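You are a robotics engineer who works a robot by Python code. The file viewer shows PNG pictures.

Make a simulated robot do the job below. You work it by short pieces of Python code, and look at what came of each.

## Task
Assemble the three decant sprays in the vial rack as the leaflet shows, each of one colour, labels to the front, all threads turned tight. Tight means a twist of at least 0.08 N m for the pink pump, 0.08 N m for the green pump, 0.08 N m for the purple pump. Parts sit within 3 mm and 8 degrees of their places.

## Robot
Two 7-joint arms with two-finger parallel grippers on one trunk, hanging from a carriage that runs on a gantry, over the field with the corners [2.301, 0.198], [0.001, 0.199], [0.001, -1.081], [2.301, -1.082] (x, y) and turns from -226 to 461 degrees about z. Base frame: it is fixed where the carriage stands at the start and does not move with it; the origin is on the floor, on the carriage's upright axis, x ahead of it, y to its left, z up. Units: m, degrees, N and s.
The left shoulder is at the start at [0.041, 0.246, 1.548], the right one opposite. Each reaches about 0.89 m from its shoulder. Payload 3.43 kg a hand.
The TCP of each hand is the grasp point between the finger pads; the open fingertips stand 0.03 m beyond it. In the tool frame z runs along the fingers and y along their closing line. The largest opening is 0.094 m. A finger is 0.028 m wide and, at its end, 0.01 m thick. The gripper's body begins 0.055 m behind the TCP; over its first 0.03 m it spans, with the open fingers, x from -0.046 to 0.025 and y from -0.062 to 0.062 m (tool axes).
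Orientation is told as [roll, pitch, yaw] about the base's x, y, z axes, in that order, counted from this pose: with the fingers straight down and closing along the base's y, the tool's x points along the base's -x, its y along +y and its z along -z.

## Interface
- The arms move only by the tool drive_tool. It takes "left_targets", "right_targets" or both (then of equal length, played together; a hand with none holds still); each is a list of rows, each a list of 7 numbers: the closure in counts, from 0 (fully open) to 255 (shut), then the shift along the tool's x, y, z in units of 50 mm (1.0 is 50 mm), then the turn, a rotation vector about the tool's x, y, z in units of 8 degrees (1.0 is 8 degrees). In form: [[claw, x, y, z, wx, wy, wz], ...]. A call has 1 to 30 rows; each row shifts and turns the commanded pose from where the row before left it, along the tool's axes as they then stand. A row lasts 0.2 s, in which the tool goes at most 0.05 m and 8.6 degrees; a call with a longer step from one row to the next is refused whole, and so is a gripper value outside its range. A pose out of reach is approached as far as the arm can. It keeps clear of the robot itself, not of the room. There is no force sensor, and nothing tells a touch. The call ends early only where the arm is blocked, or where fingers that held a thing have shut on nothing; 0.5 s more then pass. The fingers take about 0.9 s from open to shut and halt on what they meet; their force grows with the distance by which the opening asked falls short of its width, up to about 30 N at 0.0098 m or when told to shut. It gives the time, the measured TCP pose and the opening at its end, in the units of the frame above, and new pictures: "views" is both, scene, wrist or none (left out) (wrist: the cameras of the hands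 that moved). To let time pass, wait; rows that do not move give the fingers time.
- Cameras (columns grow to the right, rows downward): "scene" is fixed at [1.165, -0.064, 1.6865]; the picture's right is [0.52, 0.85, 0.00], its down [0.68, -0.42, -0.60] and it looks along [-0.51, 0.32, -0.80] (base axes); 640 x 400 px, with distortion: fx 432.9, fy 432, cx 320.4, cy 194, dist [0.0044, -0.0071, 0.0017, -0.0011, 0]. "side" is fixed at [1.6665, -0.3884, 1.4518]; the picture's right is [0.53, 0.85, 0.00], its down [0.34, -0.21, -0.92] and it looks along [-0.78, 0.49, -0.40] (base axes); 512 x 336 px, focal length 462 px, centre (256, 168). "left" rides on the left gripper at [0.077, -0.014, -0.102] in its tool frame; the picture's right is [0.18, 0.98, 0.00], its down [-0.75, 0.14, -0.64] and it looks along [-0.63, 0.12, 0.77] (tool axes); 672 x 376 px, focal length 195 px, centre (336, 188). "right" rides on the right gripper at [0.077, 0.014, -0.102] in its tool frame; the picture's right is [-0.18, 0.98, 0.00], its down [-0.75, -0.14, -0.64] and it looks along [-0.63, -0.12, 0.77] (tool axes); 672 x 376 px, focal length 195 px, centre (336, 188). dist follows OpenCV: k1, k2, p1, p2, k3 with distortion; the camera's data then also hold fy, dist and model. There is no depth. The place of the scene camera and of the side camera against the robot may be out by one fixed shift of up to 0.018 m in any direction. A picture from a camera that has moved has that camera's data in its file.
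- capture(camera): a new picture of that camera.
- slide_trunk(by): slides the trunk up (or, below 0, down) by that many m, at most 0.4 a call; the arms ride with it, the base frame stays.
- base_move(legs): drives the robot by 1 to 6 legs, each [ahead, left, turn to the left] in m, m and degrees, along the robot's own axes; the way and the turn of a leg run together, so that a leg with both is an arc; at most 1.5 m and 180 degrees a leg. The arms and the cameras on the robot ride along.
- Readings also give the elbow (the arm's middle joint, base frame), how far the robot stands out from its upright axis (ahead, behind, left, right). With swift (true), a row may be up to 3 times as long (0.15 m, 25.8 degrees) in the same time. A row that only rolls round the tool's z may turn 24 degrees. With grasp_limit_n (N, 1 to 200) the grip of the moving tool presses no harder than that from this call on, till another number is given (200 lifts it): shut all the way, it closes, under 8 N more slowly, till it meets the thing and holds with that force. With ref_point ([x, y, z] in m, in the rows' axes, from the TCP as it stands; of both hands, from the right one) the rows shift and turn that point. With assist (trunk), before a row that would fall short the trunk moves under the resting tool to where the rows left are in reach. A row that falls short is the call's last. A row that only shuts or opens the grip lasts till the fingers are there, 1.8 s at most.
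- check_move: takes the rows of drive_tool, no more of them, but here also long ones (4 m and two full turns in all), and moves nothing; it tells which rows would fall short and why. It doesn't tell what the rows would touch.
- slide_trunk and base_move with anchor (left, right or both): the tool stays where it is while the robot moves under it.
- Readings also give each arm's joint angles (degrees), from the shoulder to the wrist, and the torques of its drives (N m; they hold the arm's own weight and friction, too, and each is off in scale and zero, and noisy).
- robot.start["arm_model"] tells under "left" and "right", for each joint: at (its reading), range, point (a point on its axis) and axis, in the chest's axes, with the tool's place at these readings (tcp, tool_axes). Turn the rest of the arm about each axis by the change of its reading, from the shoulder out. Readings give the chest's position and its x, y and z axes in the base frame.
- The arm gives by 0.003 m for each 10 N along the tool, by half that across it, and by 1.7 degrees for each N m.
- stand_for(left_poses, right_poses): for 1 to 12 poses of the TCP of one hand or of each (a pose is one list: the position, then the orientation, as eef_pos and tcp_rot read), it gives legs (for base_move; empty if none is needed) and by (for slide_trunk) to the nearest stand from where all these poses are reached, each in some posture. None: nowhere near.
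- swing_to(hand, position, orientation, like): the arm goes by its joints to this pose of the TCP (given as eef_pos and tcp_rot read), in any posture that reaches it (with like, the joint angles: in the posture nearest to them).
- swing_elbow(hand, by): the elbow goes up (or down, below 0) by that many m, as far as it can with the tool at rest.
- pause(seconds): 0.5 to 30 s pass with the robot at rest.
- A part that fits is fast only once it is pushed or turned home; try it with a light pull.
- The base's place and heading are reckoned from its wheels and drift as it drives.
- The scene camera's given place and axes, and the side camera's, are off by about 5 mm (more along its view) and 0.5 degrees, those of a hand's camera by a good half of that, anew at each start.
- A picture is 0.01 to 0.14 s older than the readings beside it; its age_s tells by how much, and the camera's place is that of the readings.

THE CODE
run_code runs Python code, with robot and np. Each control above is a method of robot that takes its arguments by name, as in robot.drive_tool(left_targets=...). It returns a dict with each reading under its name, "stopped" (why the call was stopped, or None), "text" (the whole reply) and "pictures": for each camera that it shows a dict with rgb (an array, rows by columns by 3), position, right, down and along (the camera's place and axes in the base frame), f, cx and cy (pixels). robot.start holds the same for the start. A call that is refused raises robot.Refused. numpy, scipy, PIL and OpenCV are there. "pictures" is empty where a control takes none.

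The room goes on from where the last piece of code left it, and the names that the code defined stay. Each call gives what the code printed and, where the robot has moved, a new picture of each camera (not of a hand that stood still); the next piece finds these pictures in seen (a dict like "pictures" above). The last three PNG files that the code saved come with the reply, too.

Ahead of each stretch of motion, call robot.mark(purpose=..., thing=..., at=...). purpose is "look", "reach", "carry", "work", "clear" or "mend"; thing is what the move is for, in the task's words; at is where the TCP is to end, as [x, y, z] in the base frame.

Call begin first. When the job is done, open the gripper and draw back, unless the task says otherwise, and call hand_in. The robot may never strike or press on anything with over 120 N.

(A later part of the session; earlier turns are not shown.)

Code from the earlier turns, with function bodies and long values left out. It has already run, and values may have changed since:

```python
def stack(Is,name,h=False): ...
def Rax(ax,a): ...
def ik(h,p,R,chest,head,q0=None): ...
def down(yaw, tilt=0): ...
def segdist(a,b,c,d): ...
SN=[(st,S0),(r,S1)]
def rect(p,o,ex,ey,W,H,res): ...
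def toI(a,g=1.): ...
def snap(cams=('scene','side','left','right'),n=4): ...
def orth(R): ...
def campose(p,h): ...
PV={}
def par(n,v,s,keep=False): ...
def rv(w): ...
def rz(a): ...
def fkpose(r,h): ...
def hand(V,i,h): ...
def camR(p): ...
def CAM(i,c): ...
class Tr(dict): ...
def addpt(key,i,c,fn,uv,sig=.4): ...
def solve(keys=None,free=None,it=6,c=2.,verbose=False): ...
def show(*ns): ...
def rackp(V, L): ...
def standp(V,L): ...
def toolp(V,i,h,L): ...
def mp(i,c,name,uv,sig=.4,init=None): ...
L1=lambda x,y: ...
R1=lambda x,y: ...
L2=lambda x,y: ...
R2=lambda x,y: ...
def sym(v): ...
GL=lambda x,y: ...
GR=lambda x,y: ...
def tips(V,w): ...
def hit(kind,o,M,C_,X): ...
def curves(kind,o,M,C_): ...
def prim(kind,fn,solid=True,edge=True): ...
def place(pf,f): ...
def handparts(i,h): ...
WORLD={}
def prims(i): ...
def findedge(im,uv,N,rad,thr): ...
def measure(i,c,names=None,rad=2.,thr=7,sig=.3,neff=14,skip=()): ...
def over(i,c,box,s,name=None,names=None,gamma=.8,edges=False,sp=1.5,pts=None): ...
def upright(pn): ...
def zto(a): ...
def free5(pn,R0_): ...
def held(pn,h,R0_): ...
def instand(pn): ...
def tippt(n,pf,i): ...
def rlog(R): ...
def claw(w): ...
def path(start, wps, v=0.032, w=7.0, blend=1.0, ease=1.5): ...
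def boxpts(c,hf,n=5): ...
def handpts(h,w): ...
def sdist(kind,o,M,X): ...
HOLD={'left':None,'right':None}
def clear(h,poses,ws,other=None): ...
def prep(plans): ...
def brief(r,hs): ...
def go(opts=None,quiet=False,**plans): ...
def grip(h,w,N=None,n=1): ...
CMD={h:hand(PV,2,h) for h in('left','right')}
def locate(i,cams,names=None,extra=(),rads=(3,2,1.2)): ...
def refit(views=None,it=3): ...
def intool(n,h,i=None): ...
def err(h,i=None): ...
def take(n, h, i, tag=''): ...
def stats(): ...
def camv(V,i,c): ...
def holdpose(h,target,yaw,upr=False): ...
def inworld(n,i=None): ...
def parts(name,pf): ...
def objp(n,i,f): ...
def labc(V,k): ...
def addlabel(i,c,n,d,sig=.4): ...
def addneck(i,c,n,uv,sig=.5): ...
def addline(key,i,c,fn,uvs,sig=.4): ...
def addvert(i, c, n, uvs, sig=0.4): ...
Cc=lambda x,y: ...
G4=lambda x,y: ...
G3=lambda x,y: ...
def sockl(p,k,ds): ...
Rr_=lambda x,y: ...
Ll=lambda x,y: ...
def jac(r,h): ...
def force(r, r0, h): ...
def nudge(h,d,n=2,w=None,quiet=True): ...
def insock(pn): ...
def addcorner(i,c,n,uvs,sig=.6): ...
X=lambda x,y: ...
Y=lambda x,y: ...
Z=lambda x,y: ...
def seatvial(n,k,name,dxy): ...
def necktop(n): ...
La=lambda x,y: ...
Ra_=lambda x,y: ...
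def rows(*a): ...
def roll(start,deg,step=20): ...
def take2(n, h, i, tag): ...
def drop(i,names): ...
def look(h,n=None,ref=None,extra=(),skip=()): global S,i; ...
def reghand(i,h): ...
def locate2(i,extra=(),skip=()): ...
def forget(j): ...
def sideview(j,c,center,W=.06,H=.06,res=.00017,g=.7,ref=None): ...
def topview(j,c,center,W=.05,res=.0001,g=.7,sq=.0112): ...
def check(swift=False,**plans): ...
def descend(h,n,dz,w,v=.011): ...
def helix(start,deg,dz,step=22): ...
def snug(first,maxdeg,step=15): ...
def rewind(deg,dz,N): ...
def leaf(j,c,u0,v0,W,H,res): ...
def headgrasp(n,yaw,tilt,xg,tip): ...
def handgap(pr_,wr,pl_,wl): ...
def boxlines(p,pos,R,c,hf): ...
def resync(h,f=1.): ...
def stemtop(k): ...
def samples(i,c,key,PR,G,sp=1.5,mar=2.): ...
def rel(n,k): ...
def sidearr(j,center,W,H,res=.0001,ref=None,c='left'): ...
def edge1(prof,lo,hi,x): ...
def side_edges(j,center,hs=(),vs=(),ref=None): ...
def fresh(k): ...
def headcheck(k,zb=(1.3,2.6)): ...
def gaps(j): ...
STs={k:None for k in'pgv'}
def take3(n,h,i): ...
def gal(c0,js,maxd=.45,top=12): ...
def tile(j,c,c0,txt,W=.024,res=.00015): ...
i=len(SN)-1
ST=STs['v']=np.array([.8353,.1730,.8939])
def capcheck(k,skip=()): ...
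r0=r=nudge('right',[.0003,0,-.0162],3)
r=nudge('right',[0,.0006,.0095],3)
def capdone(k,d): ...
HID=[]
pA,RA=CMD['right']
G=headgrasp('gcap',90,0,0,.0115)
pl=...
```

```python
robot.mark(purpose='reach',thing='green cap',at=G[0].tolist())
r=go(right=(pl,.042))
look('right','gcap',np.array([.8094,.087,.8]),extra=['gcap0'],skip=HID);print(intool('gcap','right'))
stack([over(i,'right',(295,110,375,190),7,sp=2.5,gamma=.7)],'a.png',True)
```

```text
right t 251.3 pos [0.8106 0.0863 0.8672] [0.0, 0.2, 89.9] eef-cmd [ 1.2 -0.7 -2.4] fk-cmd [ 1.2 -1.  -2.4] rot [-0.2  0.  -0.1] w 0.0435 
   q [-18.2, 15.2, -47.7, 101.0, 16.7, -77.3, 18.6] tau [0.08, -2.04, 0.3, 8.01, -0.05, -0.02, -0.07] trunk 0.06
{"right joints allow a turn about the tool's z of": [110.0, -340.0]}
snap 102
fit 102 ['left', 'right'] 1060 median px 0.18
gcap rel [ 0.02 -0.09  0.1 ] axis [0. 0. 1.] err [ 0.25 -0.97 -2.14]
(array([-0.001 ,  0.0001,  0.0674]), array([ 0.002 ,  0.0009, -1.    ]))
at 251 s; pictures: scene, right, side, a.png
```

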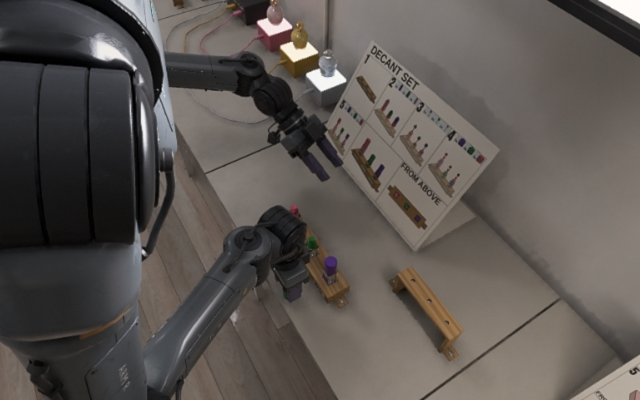

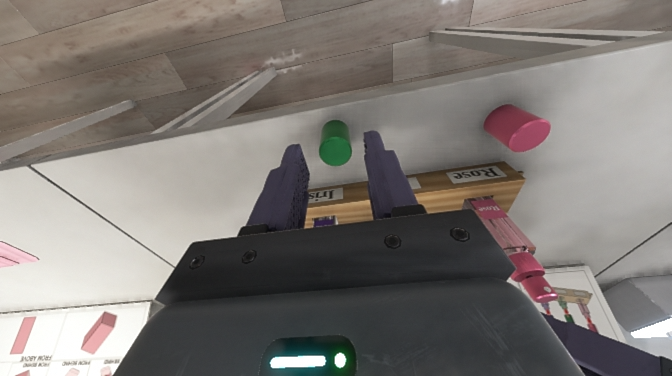

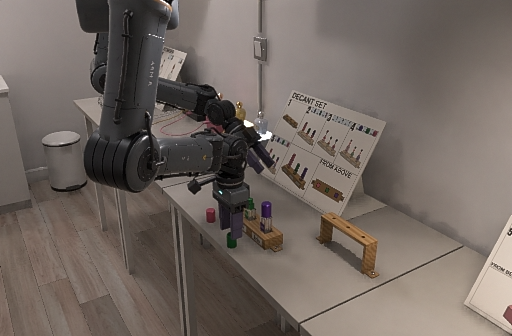

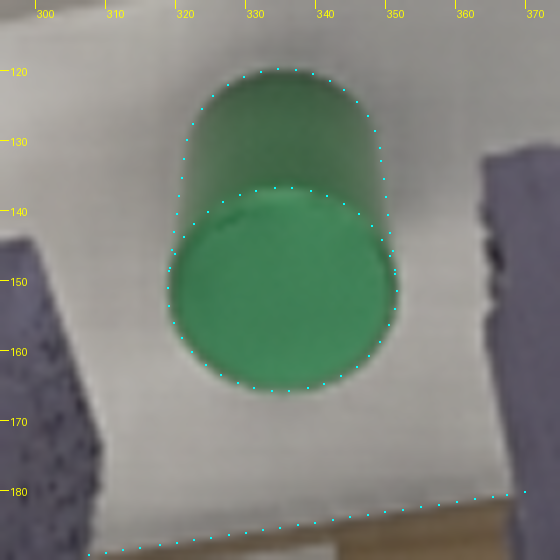

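```python
r=descend('right','gcap',.0415,.036)
r=grip('right',0,30);S=snap(n=2);i=len(SN)-1;take3('gcap','right',i)
print(intool('gcap','right'))
stack([over(i,'right',(295,120,375,200),7,sp=2.5,gamma=.6)],'a.png',True)
ST=STs['g']
pA,RA=CMD['right'];Tf,Rf=holdpose('right',ST+[0,.0008,.0125],90)
pl=path(CMD['right'],[(pA+[0,0,.055],RA,.025),(np.r_[Tf[0]+.025,Tf[1]-.05,Tf[2]+.01],Rf,.03),(Tf+[0,0,.012],Rf,.025),(Tf,Rf,.009)])
check(right=(pl,0));print(clear('right',[(Tf-[0,0,.035],Rf)],[.044]))
```

```text
{'gcap': (5.3, 0), 'table': (13.6, 0)}
right t 253.2 pos [0.8116 0.0861 0.8406] [0.0, 0.2, 89.9] eef-cmd [ 2.4 -1.8 -3.1] fk-cmd [ 0.1 -1.8 -1.7] rot [-0.2  0.  -0.1] w 0.0245 
   q [-18.3, 13.1, -46.0, 95.8, 15.1, -73.3, 18.2] tau [1.08, -2.07, -0.25, 7.18, -0.03, -0.13, 0.01] trunk 0.06
{"right joints allow a turn about the tool's z of": [90.0, -340.0]}
snap 103
fit 103 ['left', 'right'] 798 median px 0.19
fit 103 ['left', 'right'] 946 median px 0.18
before [-1.  -0.1 41.6] gcap_ina [-0.7 -0.2 41.4 -0.4 -0.8] +- [0.2 0.1 0.2 3.5 3.2]
(array([-0.0007, -0.0002,  0.0414]), array([ 0.0005, -0.0004, -1.    ]))
rows 10 right clearance {'table': (20.1, 0), 'held-table': (8.7, 0), 'held-ghead': (8.2, 9), 'held-gpump': (15.8, 9), 'ghead': (18.8, 9)}
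every row is in reach
{'vcap': (20.6, 0), 'ghead': (15.3, 0), 'gpump': (12.0, 0), 'vpump': (23.4, 0), 'ppump': (22.8, 0), 'pvial': (23.5, 0), 'gvial': (14.9, 0), 'held-ghead': (5.1, 0), 'held-gpump': (1.9, 0), 'held-gvial': (-0.1, 0)}
at 253 s; pictures: scene, right, side, a.png
```

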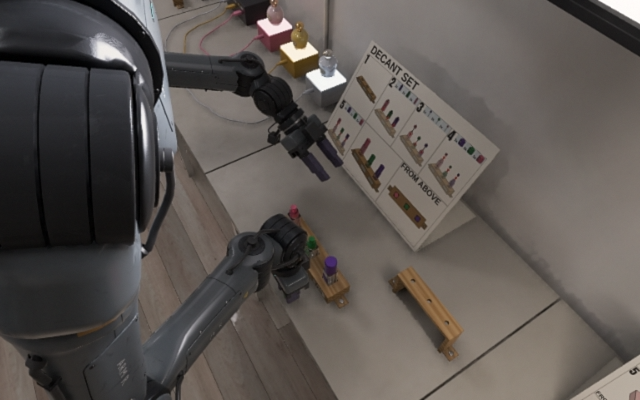

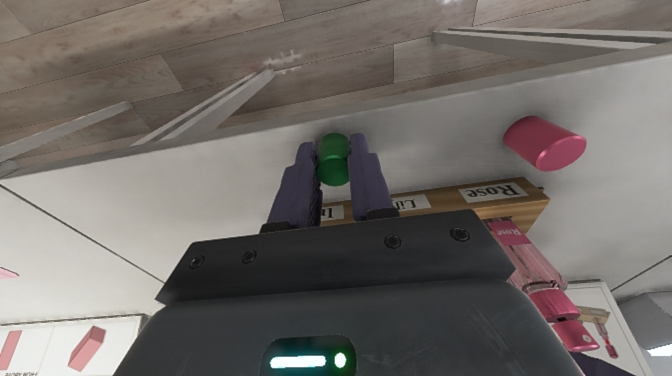

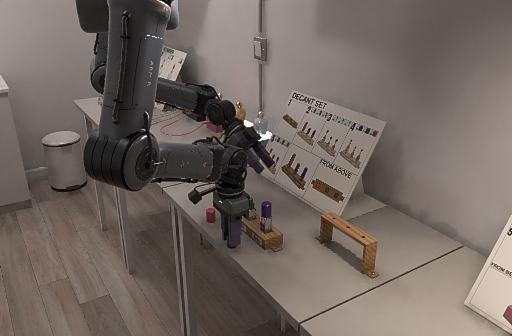

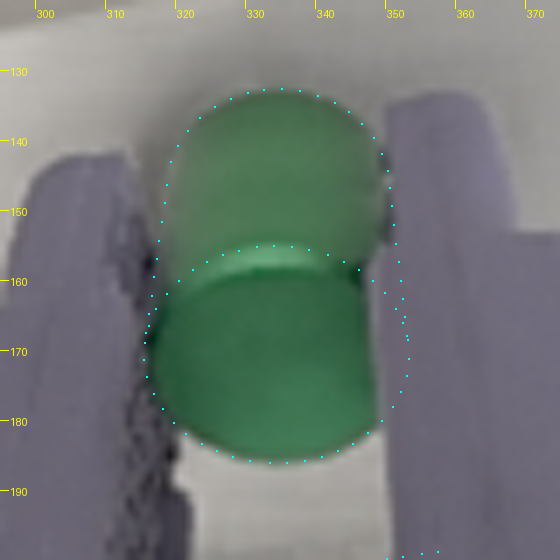

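```python
robot.mark(purpose='carry',thing='green cap',at=(Tf-[0,0,.018]).tolist())
r0=r=go(right=(pl,0));capcheck('g',HID)
print(side_edges(i,ST,hs=[(-2,5,-9,-4),(-2,5,4,9)]))
```

```text
right t 255.5 pos [0.7619 0.1744 0.9329] [0.0, 0.2, 89.9] eef-cmd [ 1.4  1.1 -1.5] fk-cmd [ 0.7  0.9 -0.9] rot [-0.17  0.   -0.1 ] w 0.0244 
   q [-5.1, 7.2, -52.6, 99.8, 17.8, -91.0, 20.6] tau [4.51, -5.38, 0.82, 7.64, 0.01, -0.02, -0.01] trunk 0.06
{"right joints allow a turn about the tool's z of": [200.0, -270.0]}
snap 104
fit 104 ['left', 'right'] 1292 median px 0.2
gcap rel [ 0.31  1.25 11.54] axis [0.0041 0.0004 1.    ] err [ 0.37  0.1  -0.61]
[-10.1, 11.54, -13.94, 11.33] lateral -2.02
gcap_ina [-1.1 -0.3 41.8 -1.5 -0.5] +- [0.1 0.1 0.1 3.5 3.4]
[-6.37, 6.71]
at 256 s; pictures: scene, right, side, a.png
```

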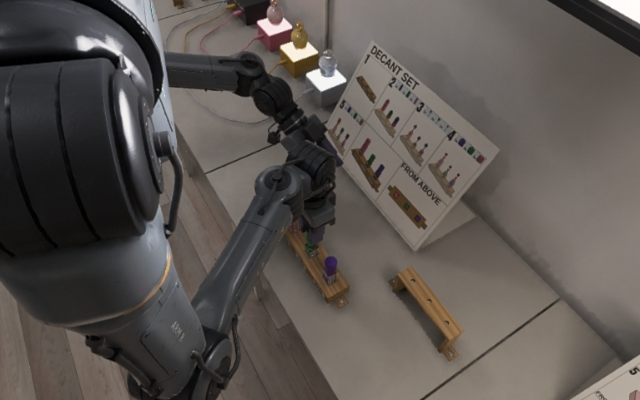

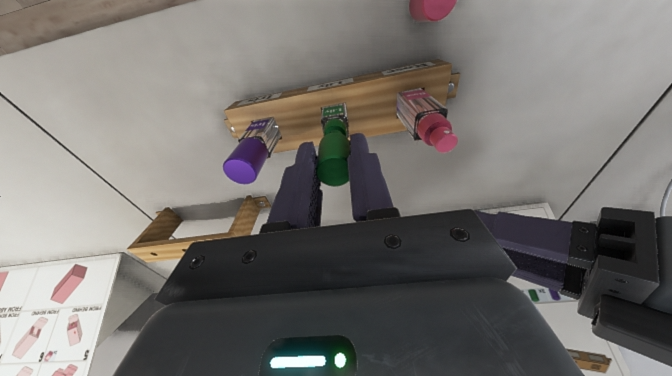

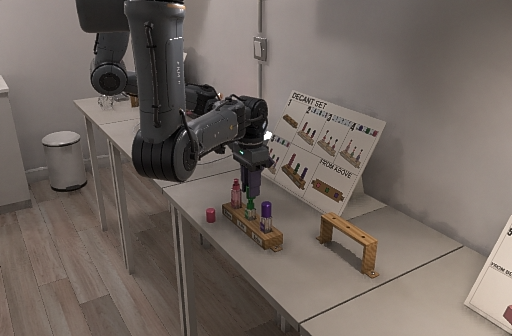

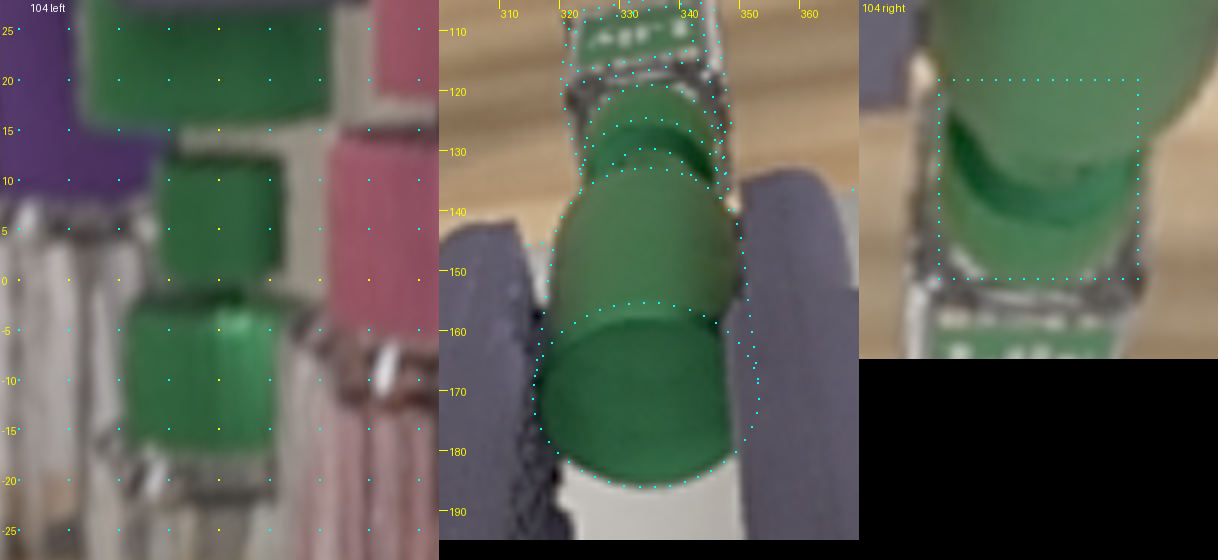

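```python
pA,RA=CMD['right']
r0=r=go(quiet=True,right=([(pA+[-.0005,-.001,-.004],RA),(pA+[-.0005,-.0013,-.011],RA),(pA+[-.0005,-.0013,-.0168],RA)],0));capcheck('g',HID)
```

```text
snap 105
fit 105 ['left', 'right'] 1288 median px 0.21
gcap rel [-0.55 -0.94 -5.6 ] axis [0.0018 0.0022 1.    ] err [-0.08 -1.36  0.13]
[-9.94, 11.61, -14.26, 10.31] lateral -2.81
gcap_ina [-1.7 -0.4 42.9  0.3 -1.3] +- [0.1 0.1 0.1 3.5 3.3]
at 256 s; pictures: scene, right, side, a.png
```

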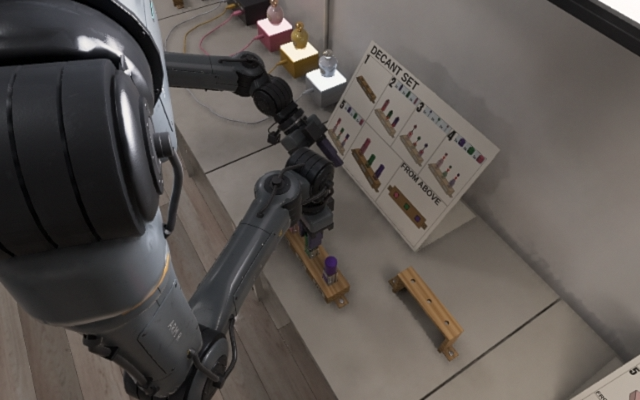

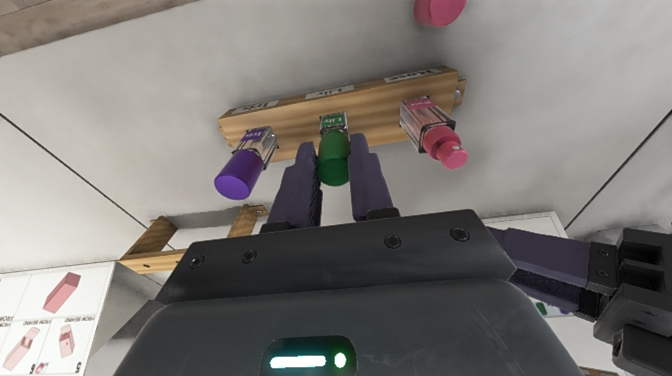

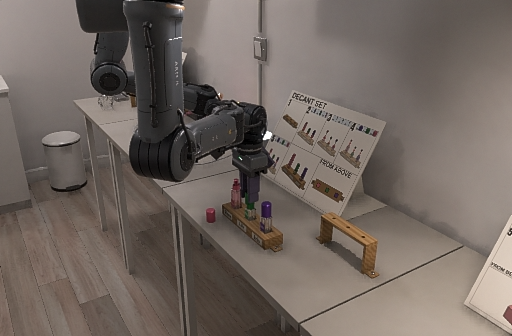

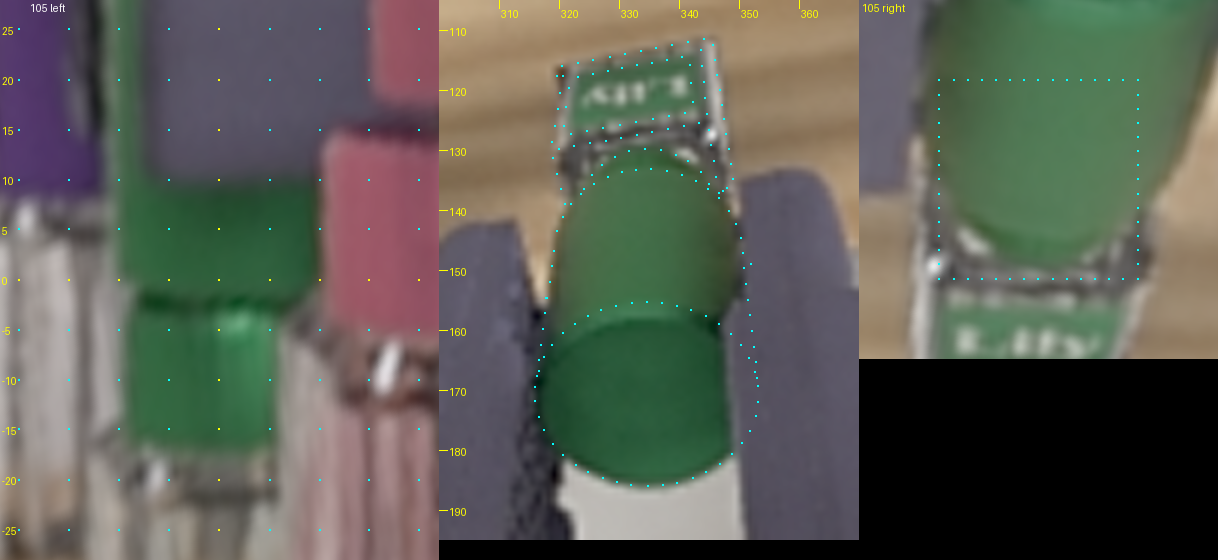

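```python
PV['gcap_ina'][:3]=[-.0009,-.0002,.0416]
def capcheck2(k,hs):
    look('right',k+'cap',ST,skip=HID+[k+'head',k+'cap'])
    o_=inworld(k+'cap')[0];z=(o_-ST)[2]*1000
    print(side_edges(i,ST,hs=[(-20,-16,-12,-8)]+[(z+1.5,z+4.5)+h for h in hs]))
    stack([sideview(i,'left',ST-[0,0,.005],W=.044,H=.056,res=.0001),over(i,'right',(300,105,370,195),6,sp=2.5,gamma=.7),topview(i,'right',np.r_[o_[:2],ST[2]-.0215],W=.036,res=.0001,sq=.0099,g=.6)],'a.png',True)
print(side_edges(105,ST,hs=[(-4,-1,-12.5,-9)]))
r0=r=nudge('right',[.0002,.0011,-.0004],2);capcheck2('g',[(-13.5,-9.5)])
```

```text
[-10.36]
snap 106
fit 106 ['left', 'right'] 1168 median px 0.2
gcap rel [-0.67 -0.2  -4.94] axis [0.0033 0.0002 1.    ] err [-0.17 -1.02 -0.07]
[-10.22, -11.67]
at 257 s; pictures: scene, side, a.png
```

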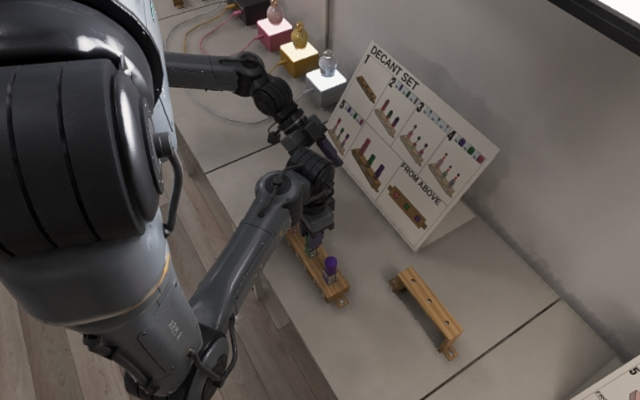

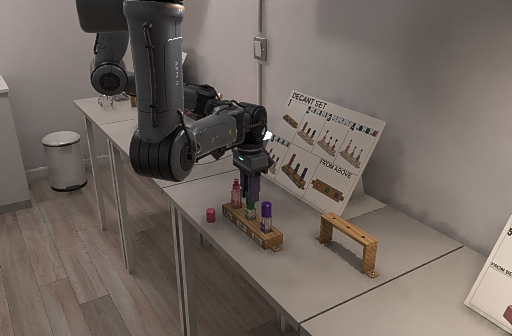

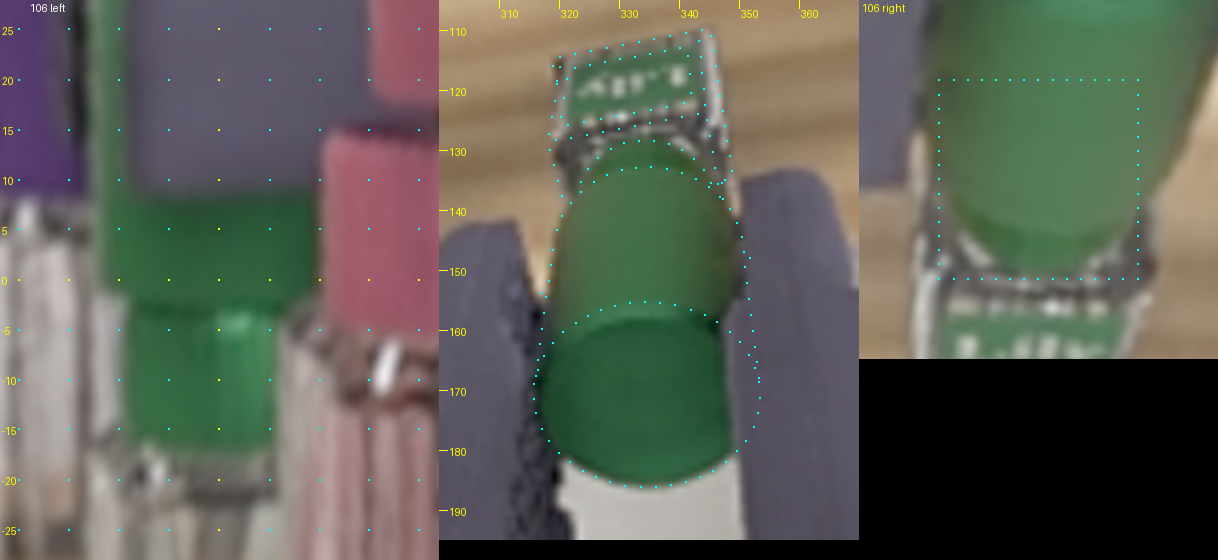

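```python
pA,RA=CMD['right']
robot.mark(purpose='work',thing='green cap',at=(pA+[0,0,-.015]).tolist())
r=go(quiet=True,right=([(pA+[.0001,.0002,-.0015],RA),(pA+[.0001,.0002,-.004],RA),(pA+[.0001,.0002,-.007],RA)],0));print(force(r,r0,'right'))
capcheck2('g',[(-13.5,-9.5)])
```

```text
[-0.3  0.4 -0.1]
snap 107
fit 107 ['left', 'right'] 1180 median px 0.21
gcap rel [ -0.23  -0.35 -12.94] axis [0.003  0.0006 1.    ] err [ 0.16 -1.36 -1.07]
[-10.13, -11.81]
at 258 s; pictures: scene, right, side, a.png
```

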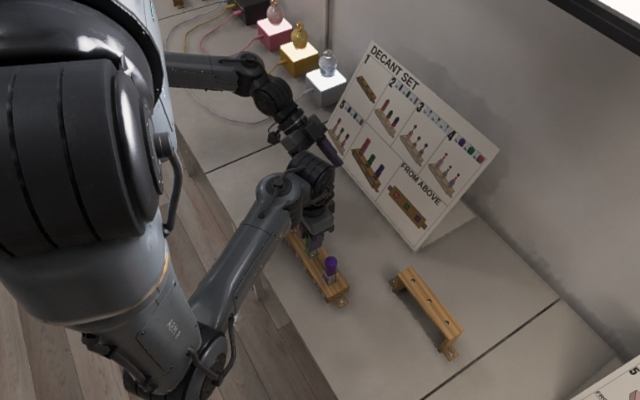

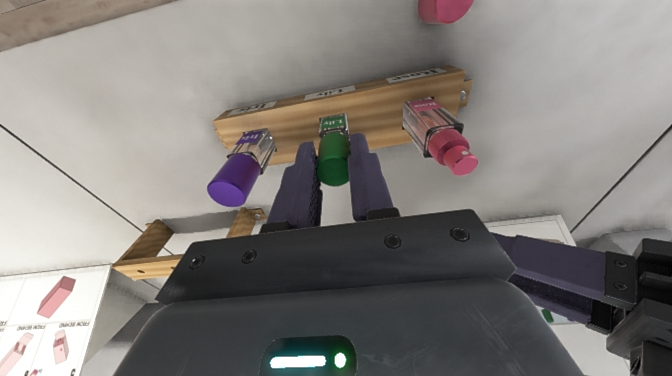

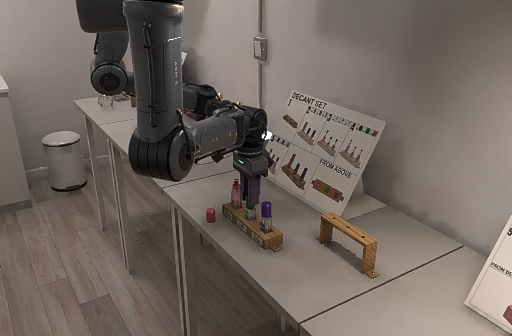

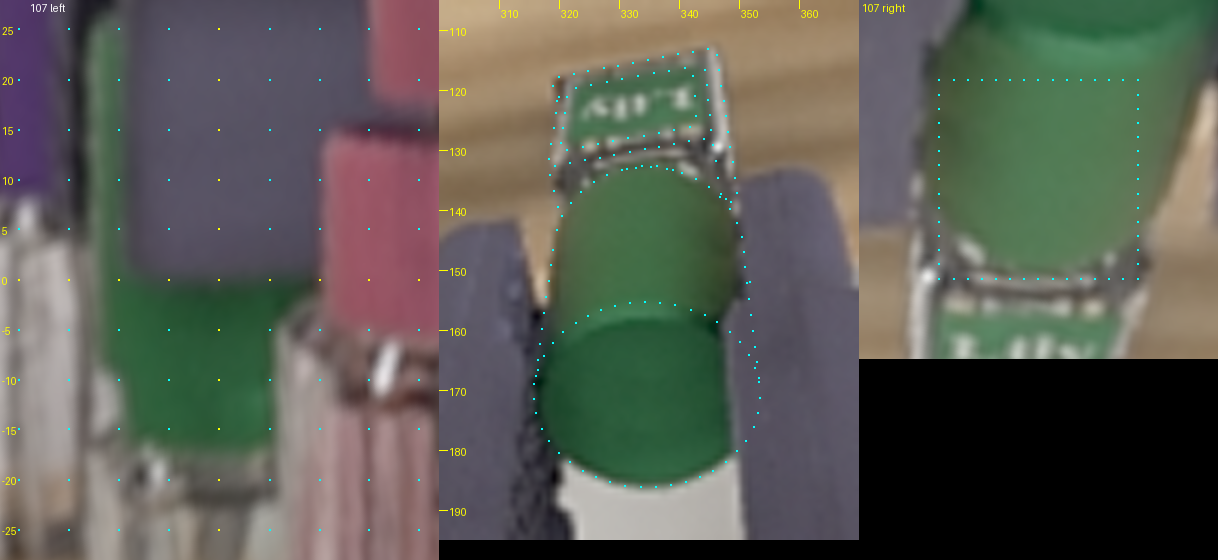

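```python
pA,RA=CMD['right']
r=go(quiet=True,right=([(pA+[0,0,-.004],RA),(pA+[0,0,-.0075],RA),(pA+[0,-.0004,-.0105],RA),(pA+[0,-.0008,-.0128],RA)],0));print(force(r,r0,'right'))
capcheck2('g',[(-13.5,-9.5)])
print([side_edges(j,ST,vs=[(-5,3,-25,-18)],ref=64) for j in(104,i)])
```

```text
[ -1.9   3.5 -16.1]
snap 108
fit 108 ['left', 'right'] 1183 median px 0.21
gcap rel [ -0.6    0.58 -19.6 ] axis [0.0032 0.0008 1.    ] err [-0.21  0.38  5.06]
[-11.84, -12.67]
[[-22.27], [-23.19]]
at 259 s; pictures: scene, right, side, a.png
```

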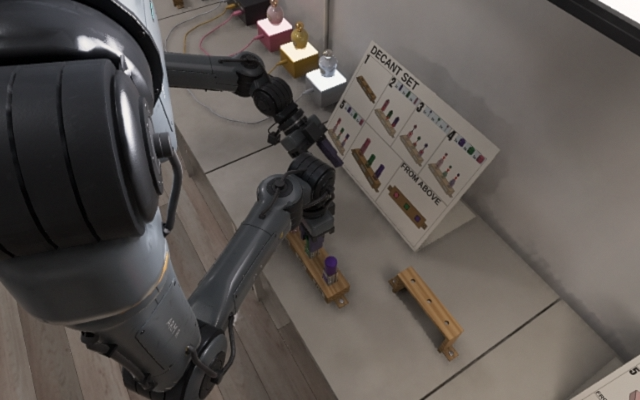

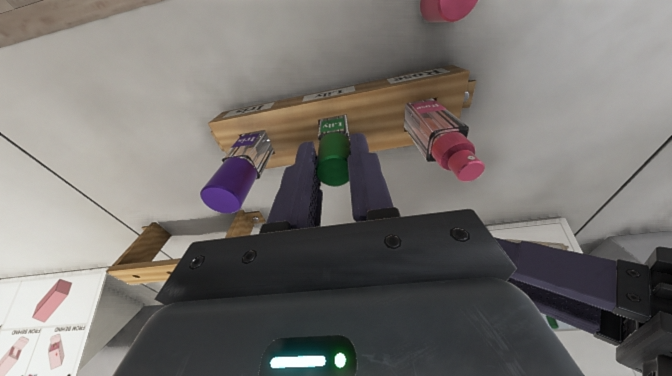

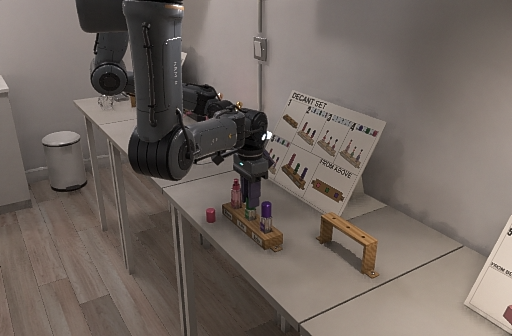

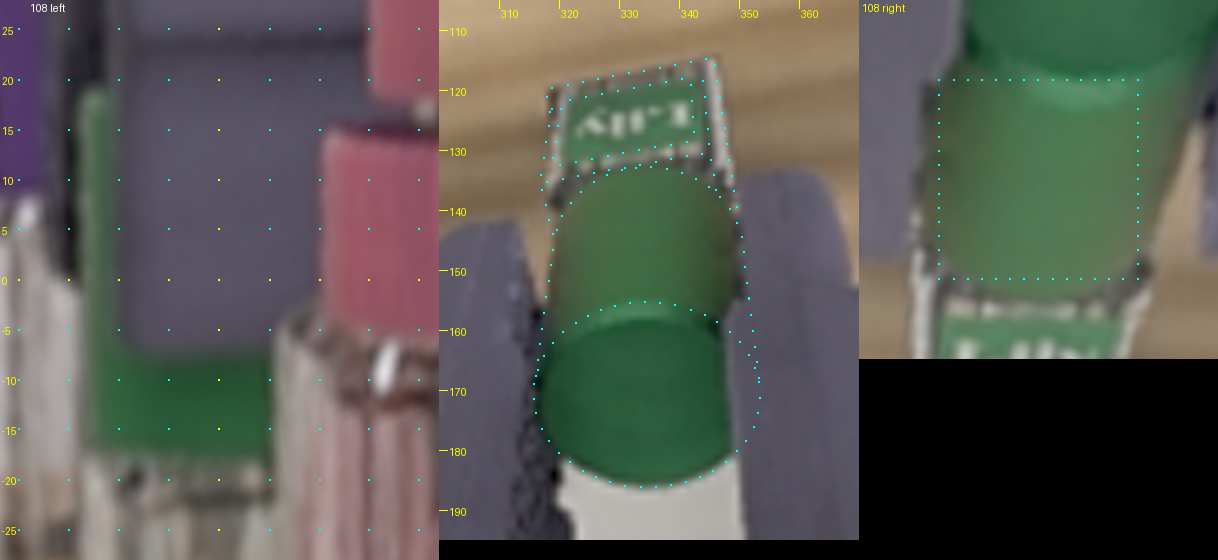

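```python
robot.mark(purpose='work',thing='green cap (light pull to try the fit)',at=(CMD['right'][0]+[0,0,.009]).tolist())
r=nudge('right',[.0002,.0004,.009],3);print(force(r,r0,'right'))
look('right','gcap',ST,skip=HID+['gpump','gvial','ghead','gcap'])
stack([sideview(j,'left',ST-[0,0,.022],W=.04,H=.05,res=.0001,ref=80) for j in (104,108,i)],'a.png',True)
stack([over(j,'right',(305,100,365,160),8,sp=250,gamma=.7) for j in (108,i)],'b.png',True)
```

```text
[ 0.5 -1.4  2. ]
snap 109
fit 109 ['left', 'right'] 1180 median px 0.24
gcap rel [ -0.64   0.02 -17.27] axis [ 0.006 -0.004  1.   ] err [-0.32 -0.78 -1.61]
at 260 s; pictures: scene, right, side, a.png, b.png
```

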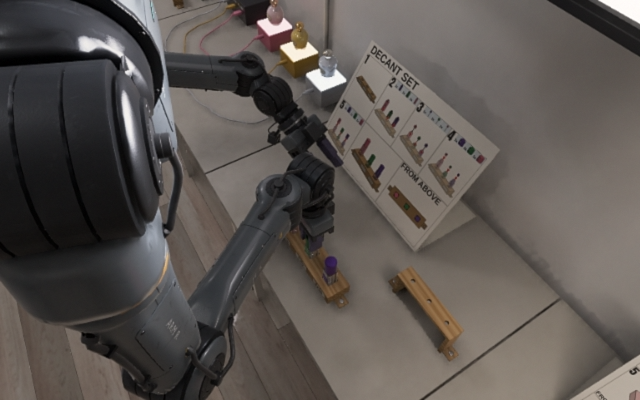

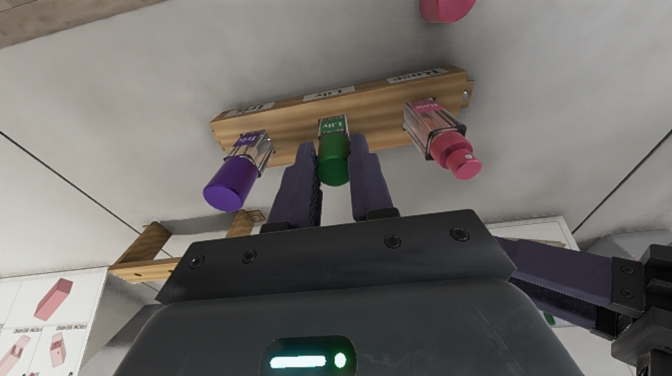

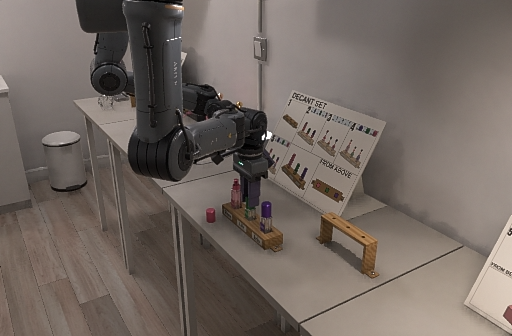

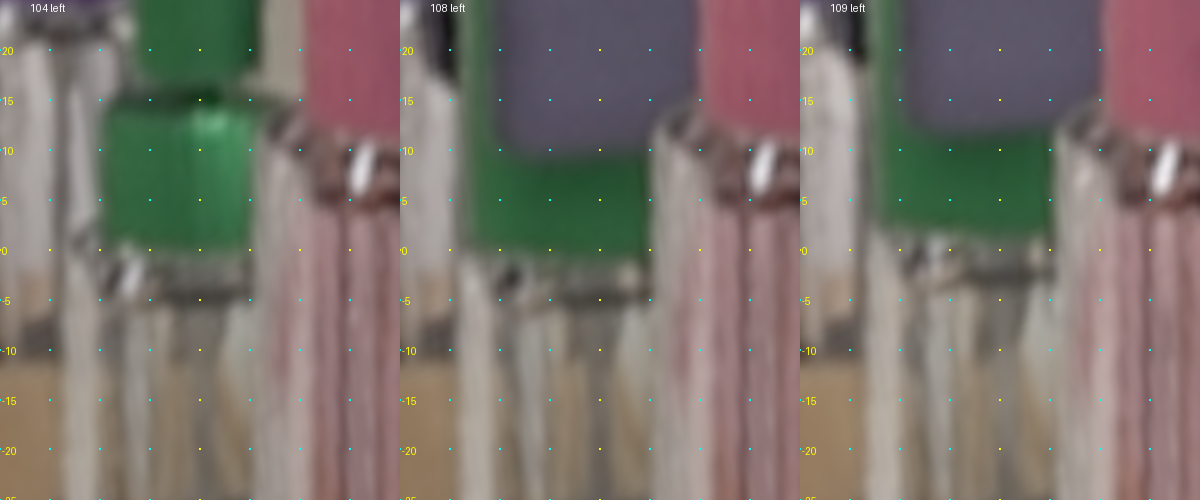

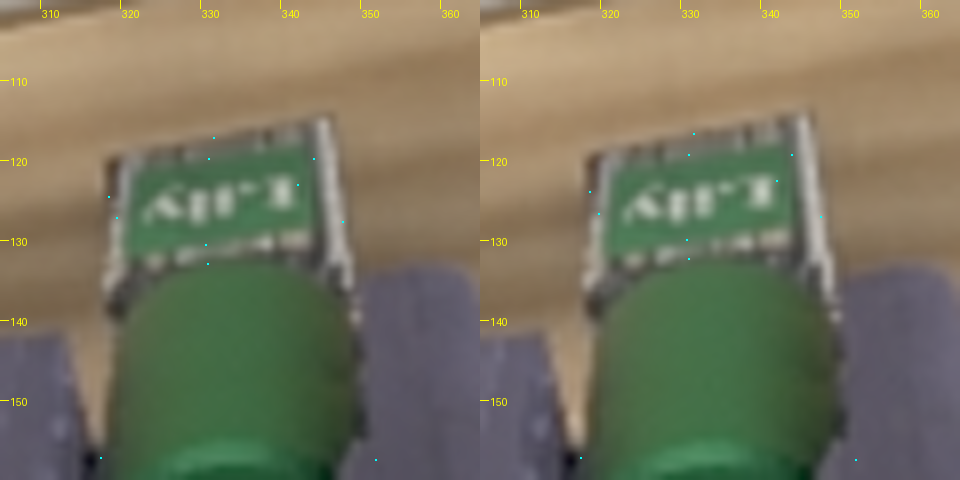

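```python
capdone('g',np.array([.0004,0,-.0028]))
pA,RA=CMD['right']
for tl in(0,6):
    G=headgrasp('pcap',90,tl,-.02*np.sin(np.radians(tl))*0,.0125)
    pl=path(CMD['right'],[(pA+[0,-.004,.034],RA,.02),(np.array([.735,.11,.94]),G[1],.028),(np.r_[G[0][:2]+[.004,0],.915],G[1],.028),(G[0]+[0,0,.028],G[1],.02)])
    ok=check(right=(pl,.042));print(clear('right',[G],[.036]))
    gg=G[1].T@(inworld('pcap')[0]-G[0]);print(gg,clear('right',[(STs['p']-[0,0,.022]-G[1]@gg,G[1])],[.044]))
```

```text
right t 261.3 pos [0.7608 0.1712 0.9021] [0.0, -0.1, 90.0] eef-cmd [-0.1 -1.7 -1.5] fk-cmd [ 0.1 -0.  -0.6] rot [ 0.13 -0.   -0.  ] w 0.0433 
   q [-6.2, 5.8, -51.0, 94.6, 17.0, -85.9, 19.7] tau [5.05, -6.28, 0.11, 7.36, 0.12, -0.12, 0.05] trunk 0.06
{"right joints allow a turn about the tool's z of": [120.0, -350.0]}
snap 110
fit 110 ['left', 'right'] 1296 median px 0.24
gcap rel [  0.11   0.12 -19.89] axis [0.0008 0.0034 1.    ] err [ 0.43 -1.06 -1.  ]
rows 11 right clearance {'gcap': (8.5, 0), 'vcap': (21.2, 0), 'ghead': (14.2, 0), 'gpump': (12.2, 0), 'ppump': (24.3, 0), 'gvial': (17.6, 0), 'pcap': (11.6, 10)}
every row is in reach
{'pcap': (5.5, 0), 'phead': (20.7, 0), 'ppump': (17.0, 0), 'pvial': (21.3, 0), 'table': (12.5, 0)}
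[0.     0.     0.0425] {'phead': (14.1, 0), 'ppump': (12.1, 0), 'pvial': (15.0, 0)}
rows 11 right clearance {'gcap': (8.5, 0), 'vcap': (21.2, 0), 'ghead': (14.2, 0), 'gpump': (12.2, 0), 'ppump': (24.3, 0), 'gvial': (17.6, 0), 'pcap': (11.6, 10)}
every row is in reach
{'pcap': (5.5, 0), 'table': (11.0, 0)}
[0.0013 0.     0.0424] {'phead': (14.1, 0), 'ppump': (12.1, 0), 'pvial': (15.0, 0)}
at 261 s; pictures: scene, right, side
```

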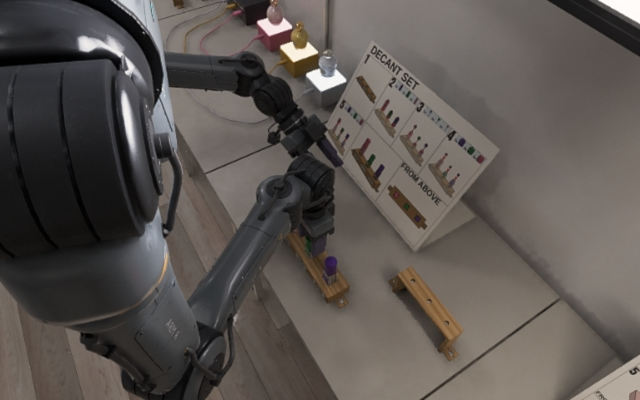

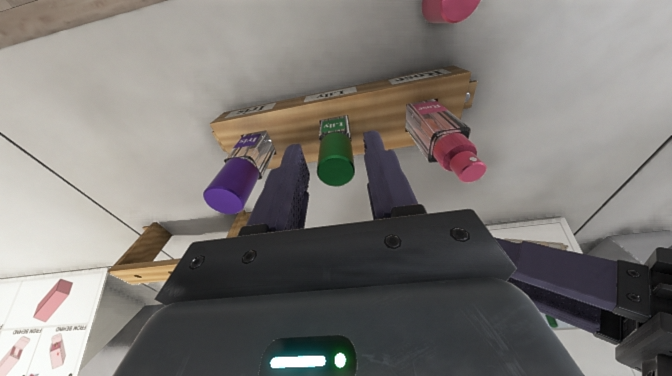

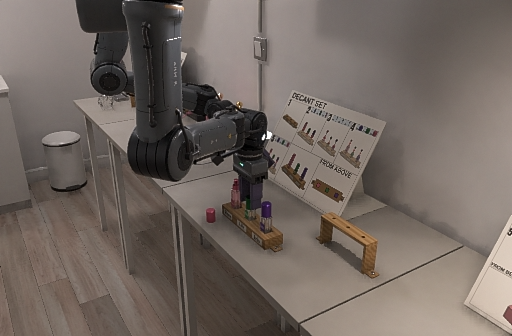

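```python
G=headgrasp('pcap',90,0,0,.0115)
pl=path(CMD['right'],[(pA+[0,-.004,.034],RA,.02),(np.array([.735,.11,.94]),G[1],.028),(np.r_[G[0][:2]+[.004,0],.915],G[1],.028),(G[0]+[0,0,.028],G[1],.02)])
robot.mark(purpose='reach',thing='pink cap',at=G[0].tolist())
r=go(right=(pl,.042))
look('right','pcap',np.array([.6691,.1004,.8]),extra=['pcap0'],skip=HID);print(intool('pcap','right'))
stack([over(i,'right',(295,110,375,190),7,sp=2.5,gamma=.7)],'a.png',True)
```

```text
right t 264.0 pos [0.6694 0.099  0.8676] [0.0, -0.1, 89.9] eef-cmd [ 0.3 -1.4 -2. ] fk-cmd [ 0.6 -1.3 -0.6] rot [ 0.1 -0.  -0.1] w 0.0433 
   q [-5.1, 3.5, -68.7, 85.9, 20.8, -80.1, 33.7] tau [1.6, -7.29, 0.45, 7.03, -0.09, 0.0, 0.03] trunk 0.06
{"right joints allow a turn about the tool's z of": [80.0, -350.0]}
snap 111
fit 111 ['left', 'right'] 871 median px 0.17
pcap rel [-0.11 -0.1   0.1 ] axis [0. 0. 1.] err [ 0.45 -1.61 -0.99]
(array([-0.0015,  0.0004,  0.0685]), array([ 0.    ,  0.0016, -1.    ]))
at 264 s; pictures: scene, right, side, a.png
```

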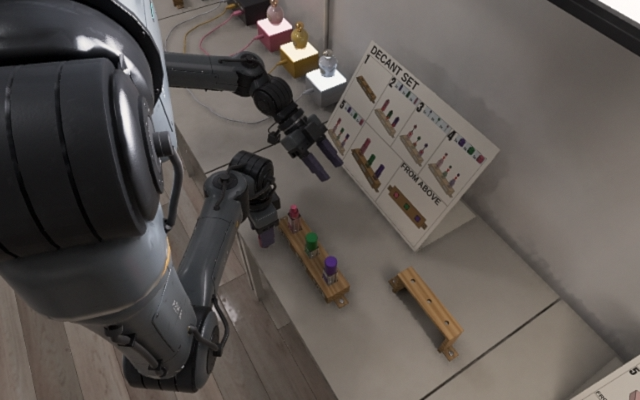

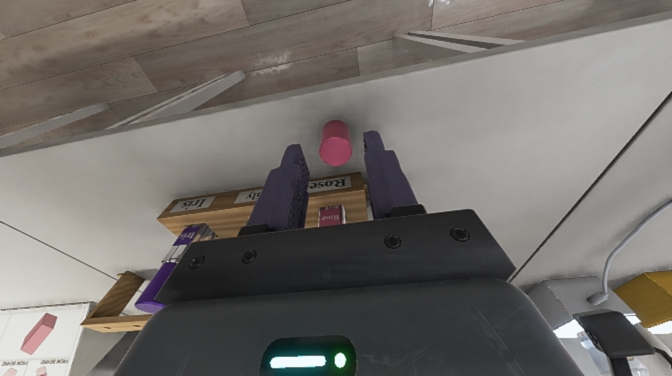

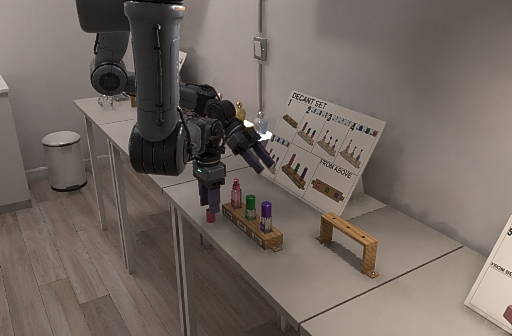

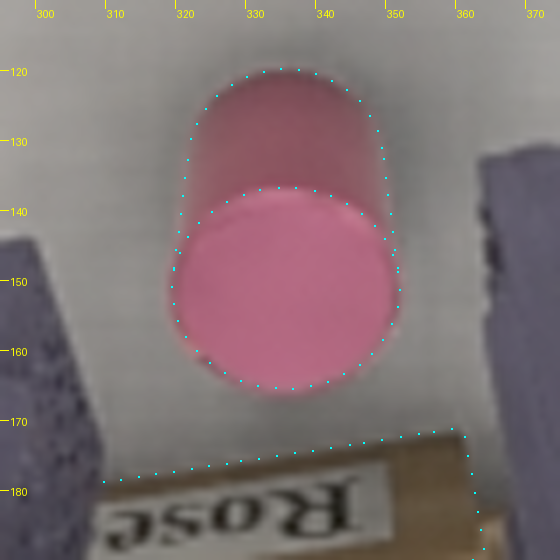

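```python
r=descend('right','pcap',.042,.036)
r=grip('right',0,30);S=snap(n=2);i=len(SN)-1;take3('pcap','right',i)
print(intool('pcap','right'))
stack([over(i,'right',(295,120,375,200),7,sp=2.5,gamma=.6)],'a.png',True)
ST=STs['p']
pA,RA=CMD['right'];Tf,Rf=holdpose('right',ST+[-.0003,.0003,.0125],90)
pl=path(CMD['right'],[(pA+[0,0,.08],RA,.028),(np.r_[Tf[0]-.009,Tf[1]-.045,Tf[2]+.012],Rf,.03),(Tf+[0,0,.012],Rf,.022),(Tf,Rf,.009)])
check(right=(pl,0))
```

```text
{'pcap': (5.1, 0), 'phead': (19.2, 0), 'ppump': (15.5, 0), 'pvial': (20.1, 0), 'table': (13.0, 0)}
right t 266.0 pos [0.6695 0.1005 0.8416] [0.0, -0.1, 89.9] eef-cmd [ 1.  -1.4 -1.5] fk-cmd [ 0.5 -1.3 -1.9] rot [ 0.1 -0.  -0.1] w 0.0247 
   q [-5.8, 1.4, -66.3, 79.7, 19.0, -75.3, 33.3] tau [2.4, -7.96, -0.39, 7.36, 0.01, -0.17, 0.05] trunk 0.06
{"right joints allow a turn about the tool's z of": [60.0, -350.0]}
snap 112
fit 112 ['left', 'right'] 727 median px 0.16
fit 112 ['left', 'right'] 827 median px 0.16
before [-0.2  0.3 41.3] pcap_ina [ 0.2 -0.3 41.2 -1.4 -0.4] +- [0.2 0.1 0.3 3.5 3.4]
(array([ 0.0002, -0.0003,  0.0412]), array([-0.0012, -0.0014, -1.    ]))
rows 11 right clearance {'phead': (19.1, 10), 'ppump': (17.5, 0), 'pvial': (23.0, 0), 'table': (19.5, 0), 'held-table': (8.2, 0), 'held-phead': (8.7, 10), 'held-ppump': (16.0, 10)}
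every row is in reach
at 266 s; pictures: scene, right, side, a.png
```

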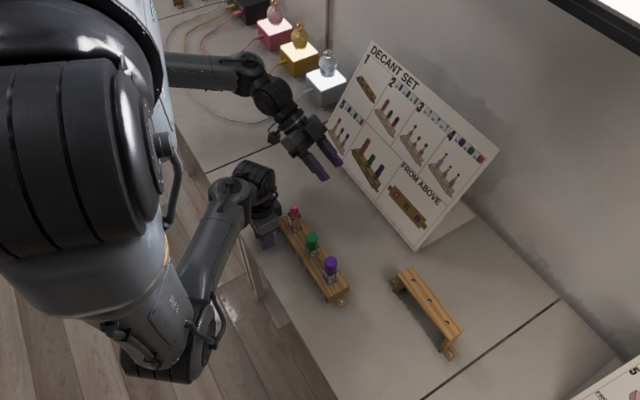

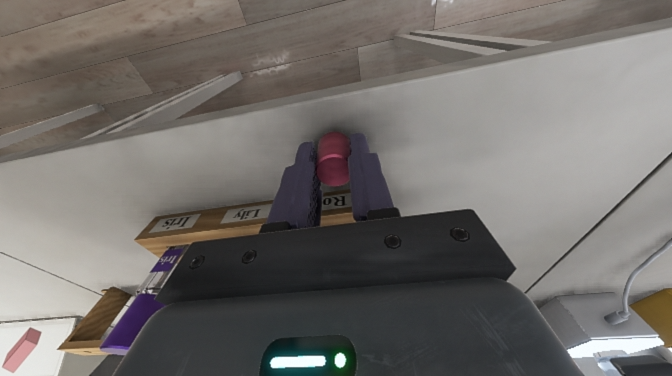

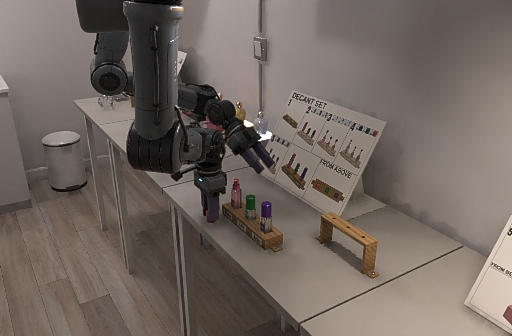

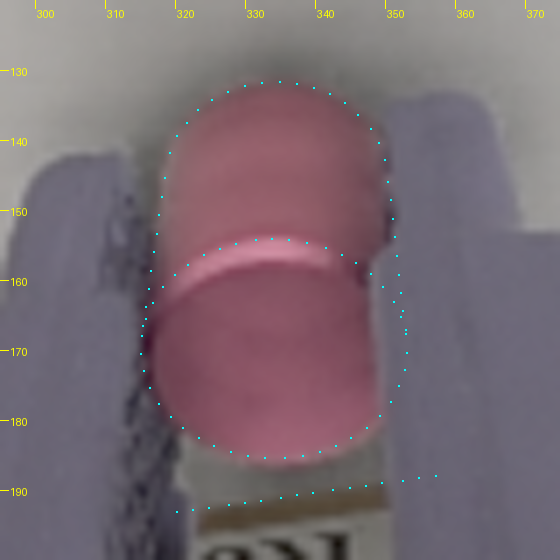

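```python
robot.mark(purpose='carry',thing='pink cap',at=(Tf-[0,0,.018]).tolist())
r0=r=go(right=(pl,0));capcheck('p',HID)
print(side_edges(i,ST,hs=[(-2,5,-9,-4),(-2,5,4,9)]))
```

```text
right t 268.7 pos [0.6867 0.1728 0.9595] [0.0, -0.1, 90.0] eef-cmd [ 1.3 -0.8 -1. ] fk-cmd [ 0.6 -1.  -2. ] rot [0.03 0.   0.  ] w 0.0246 
   q [1.2, 1.8, -63.9, 95.9, 21.0, -95.2, 28.4] tau [5.27, -7.38, 0.58, 7.21, 0.01, 0.05, 0.02] trunk 0.06
{"right joints allow a turn about the tool's z of": [190.0, -210.0]}
snap 113
fit 113 ['left', 'right'] 1357 median px 0.19
pcap rel [ 0.06 -0.16 11.03] axis [0.0029 0.0038 1.    ] err [ 0.54 -0.28 -1.47]
[-10.38, 10.1, -12.4, 12.72] lateral 0.3
pcap_ina [ 0.4 -0.2 41.2 -0.8 -3.3] +- [0.1 0.1 0.2 3.5 3. ]
[-6.58, 6.77]
at 269 s; pictures: scene, right, side, a.png
```

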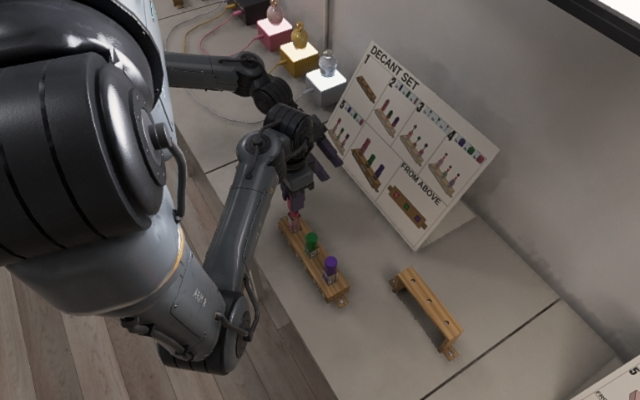

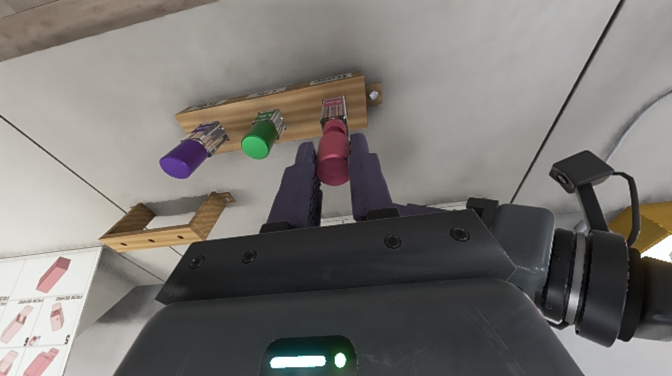

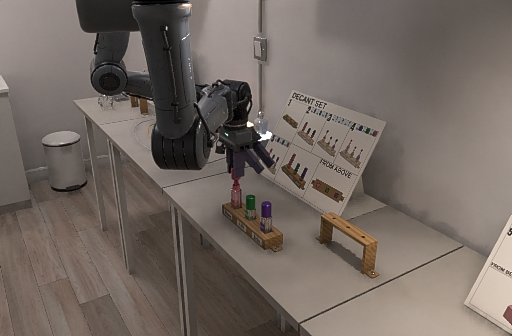

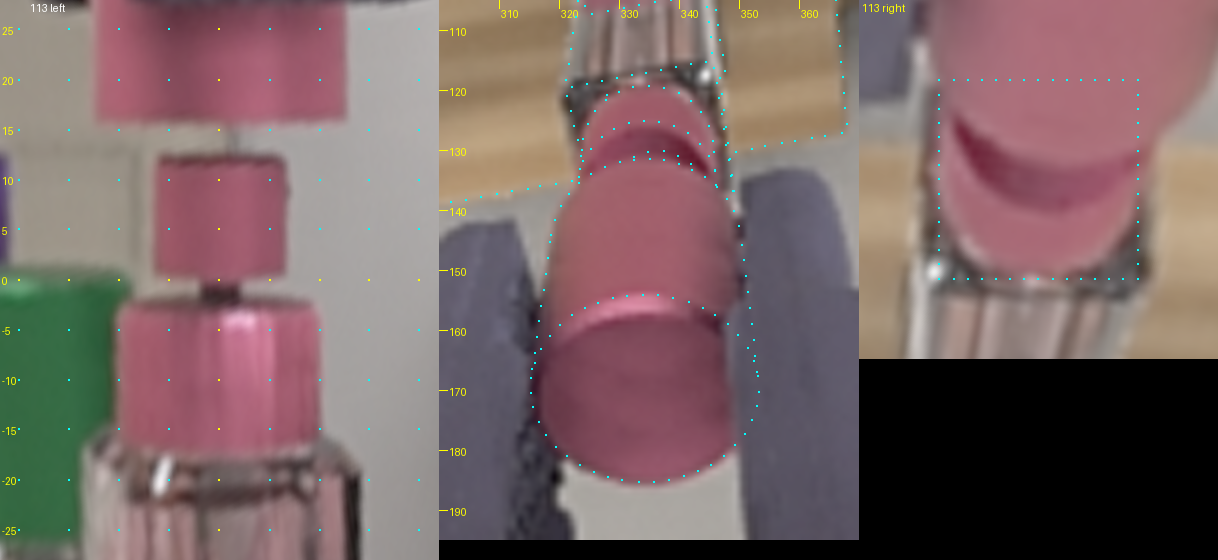

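```python
r0=r=nudge('right',[-.0001,.0003,-.0165],3);capcheck('p',HID+['phead'])
```

```text
snap 114
fit 114 ['left', 'right'] 1323 median px 0.18
pcap rel [ 0.09 -0.61 -5.09] axis [0.003  0.0012 1.    ] err [ 0.47 -1.41 -0.87]
[-10.22, 10.26, -11.34, 13.73] lateral 1.18
pcap_ina [ 0.  -0.4 41.4 -0.9 -1. ] +- [0.1 0.1 0.2 3.5 3.2]
at 270 s; pictures: scene, right, side, a.png
```

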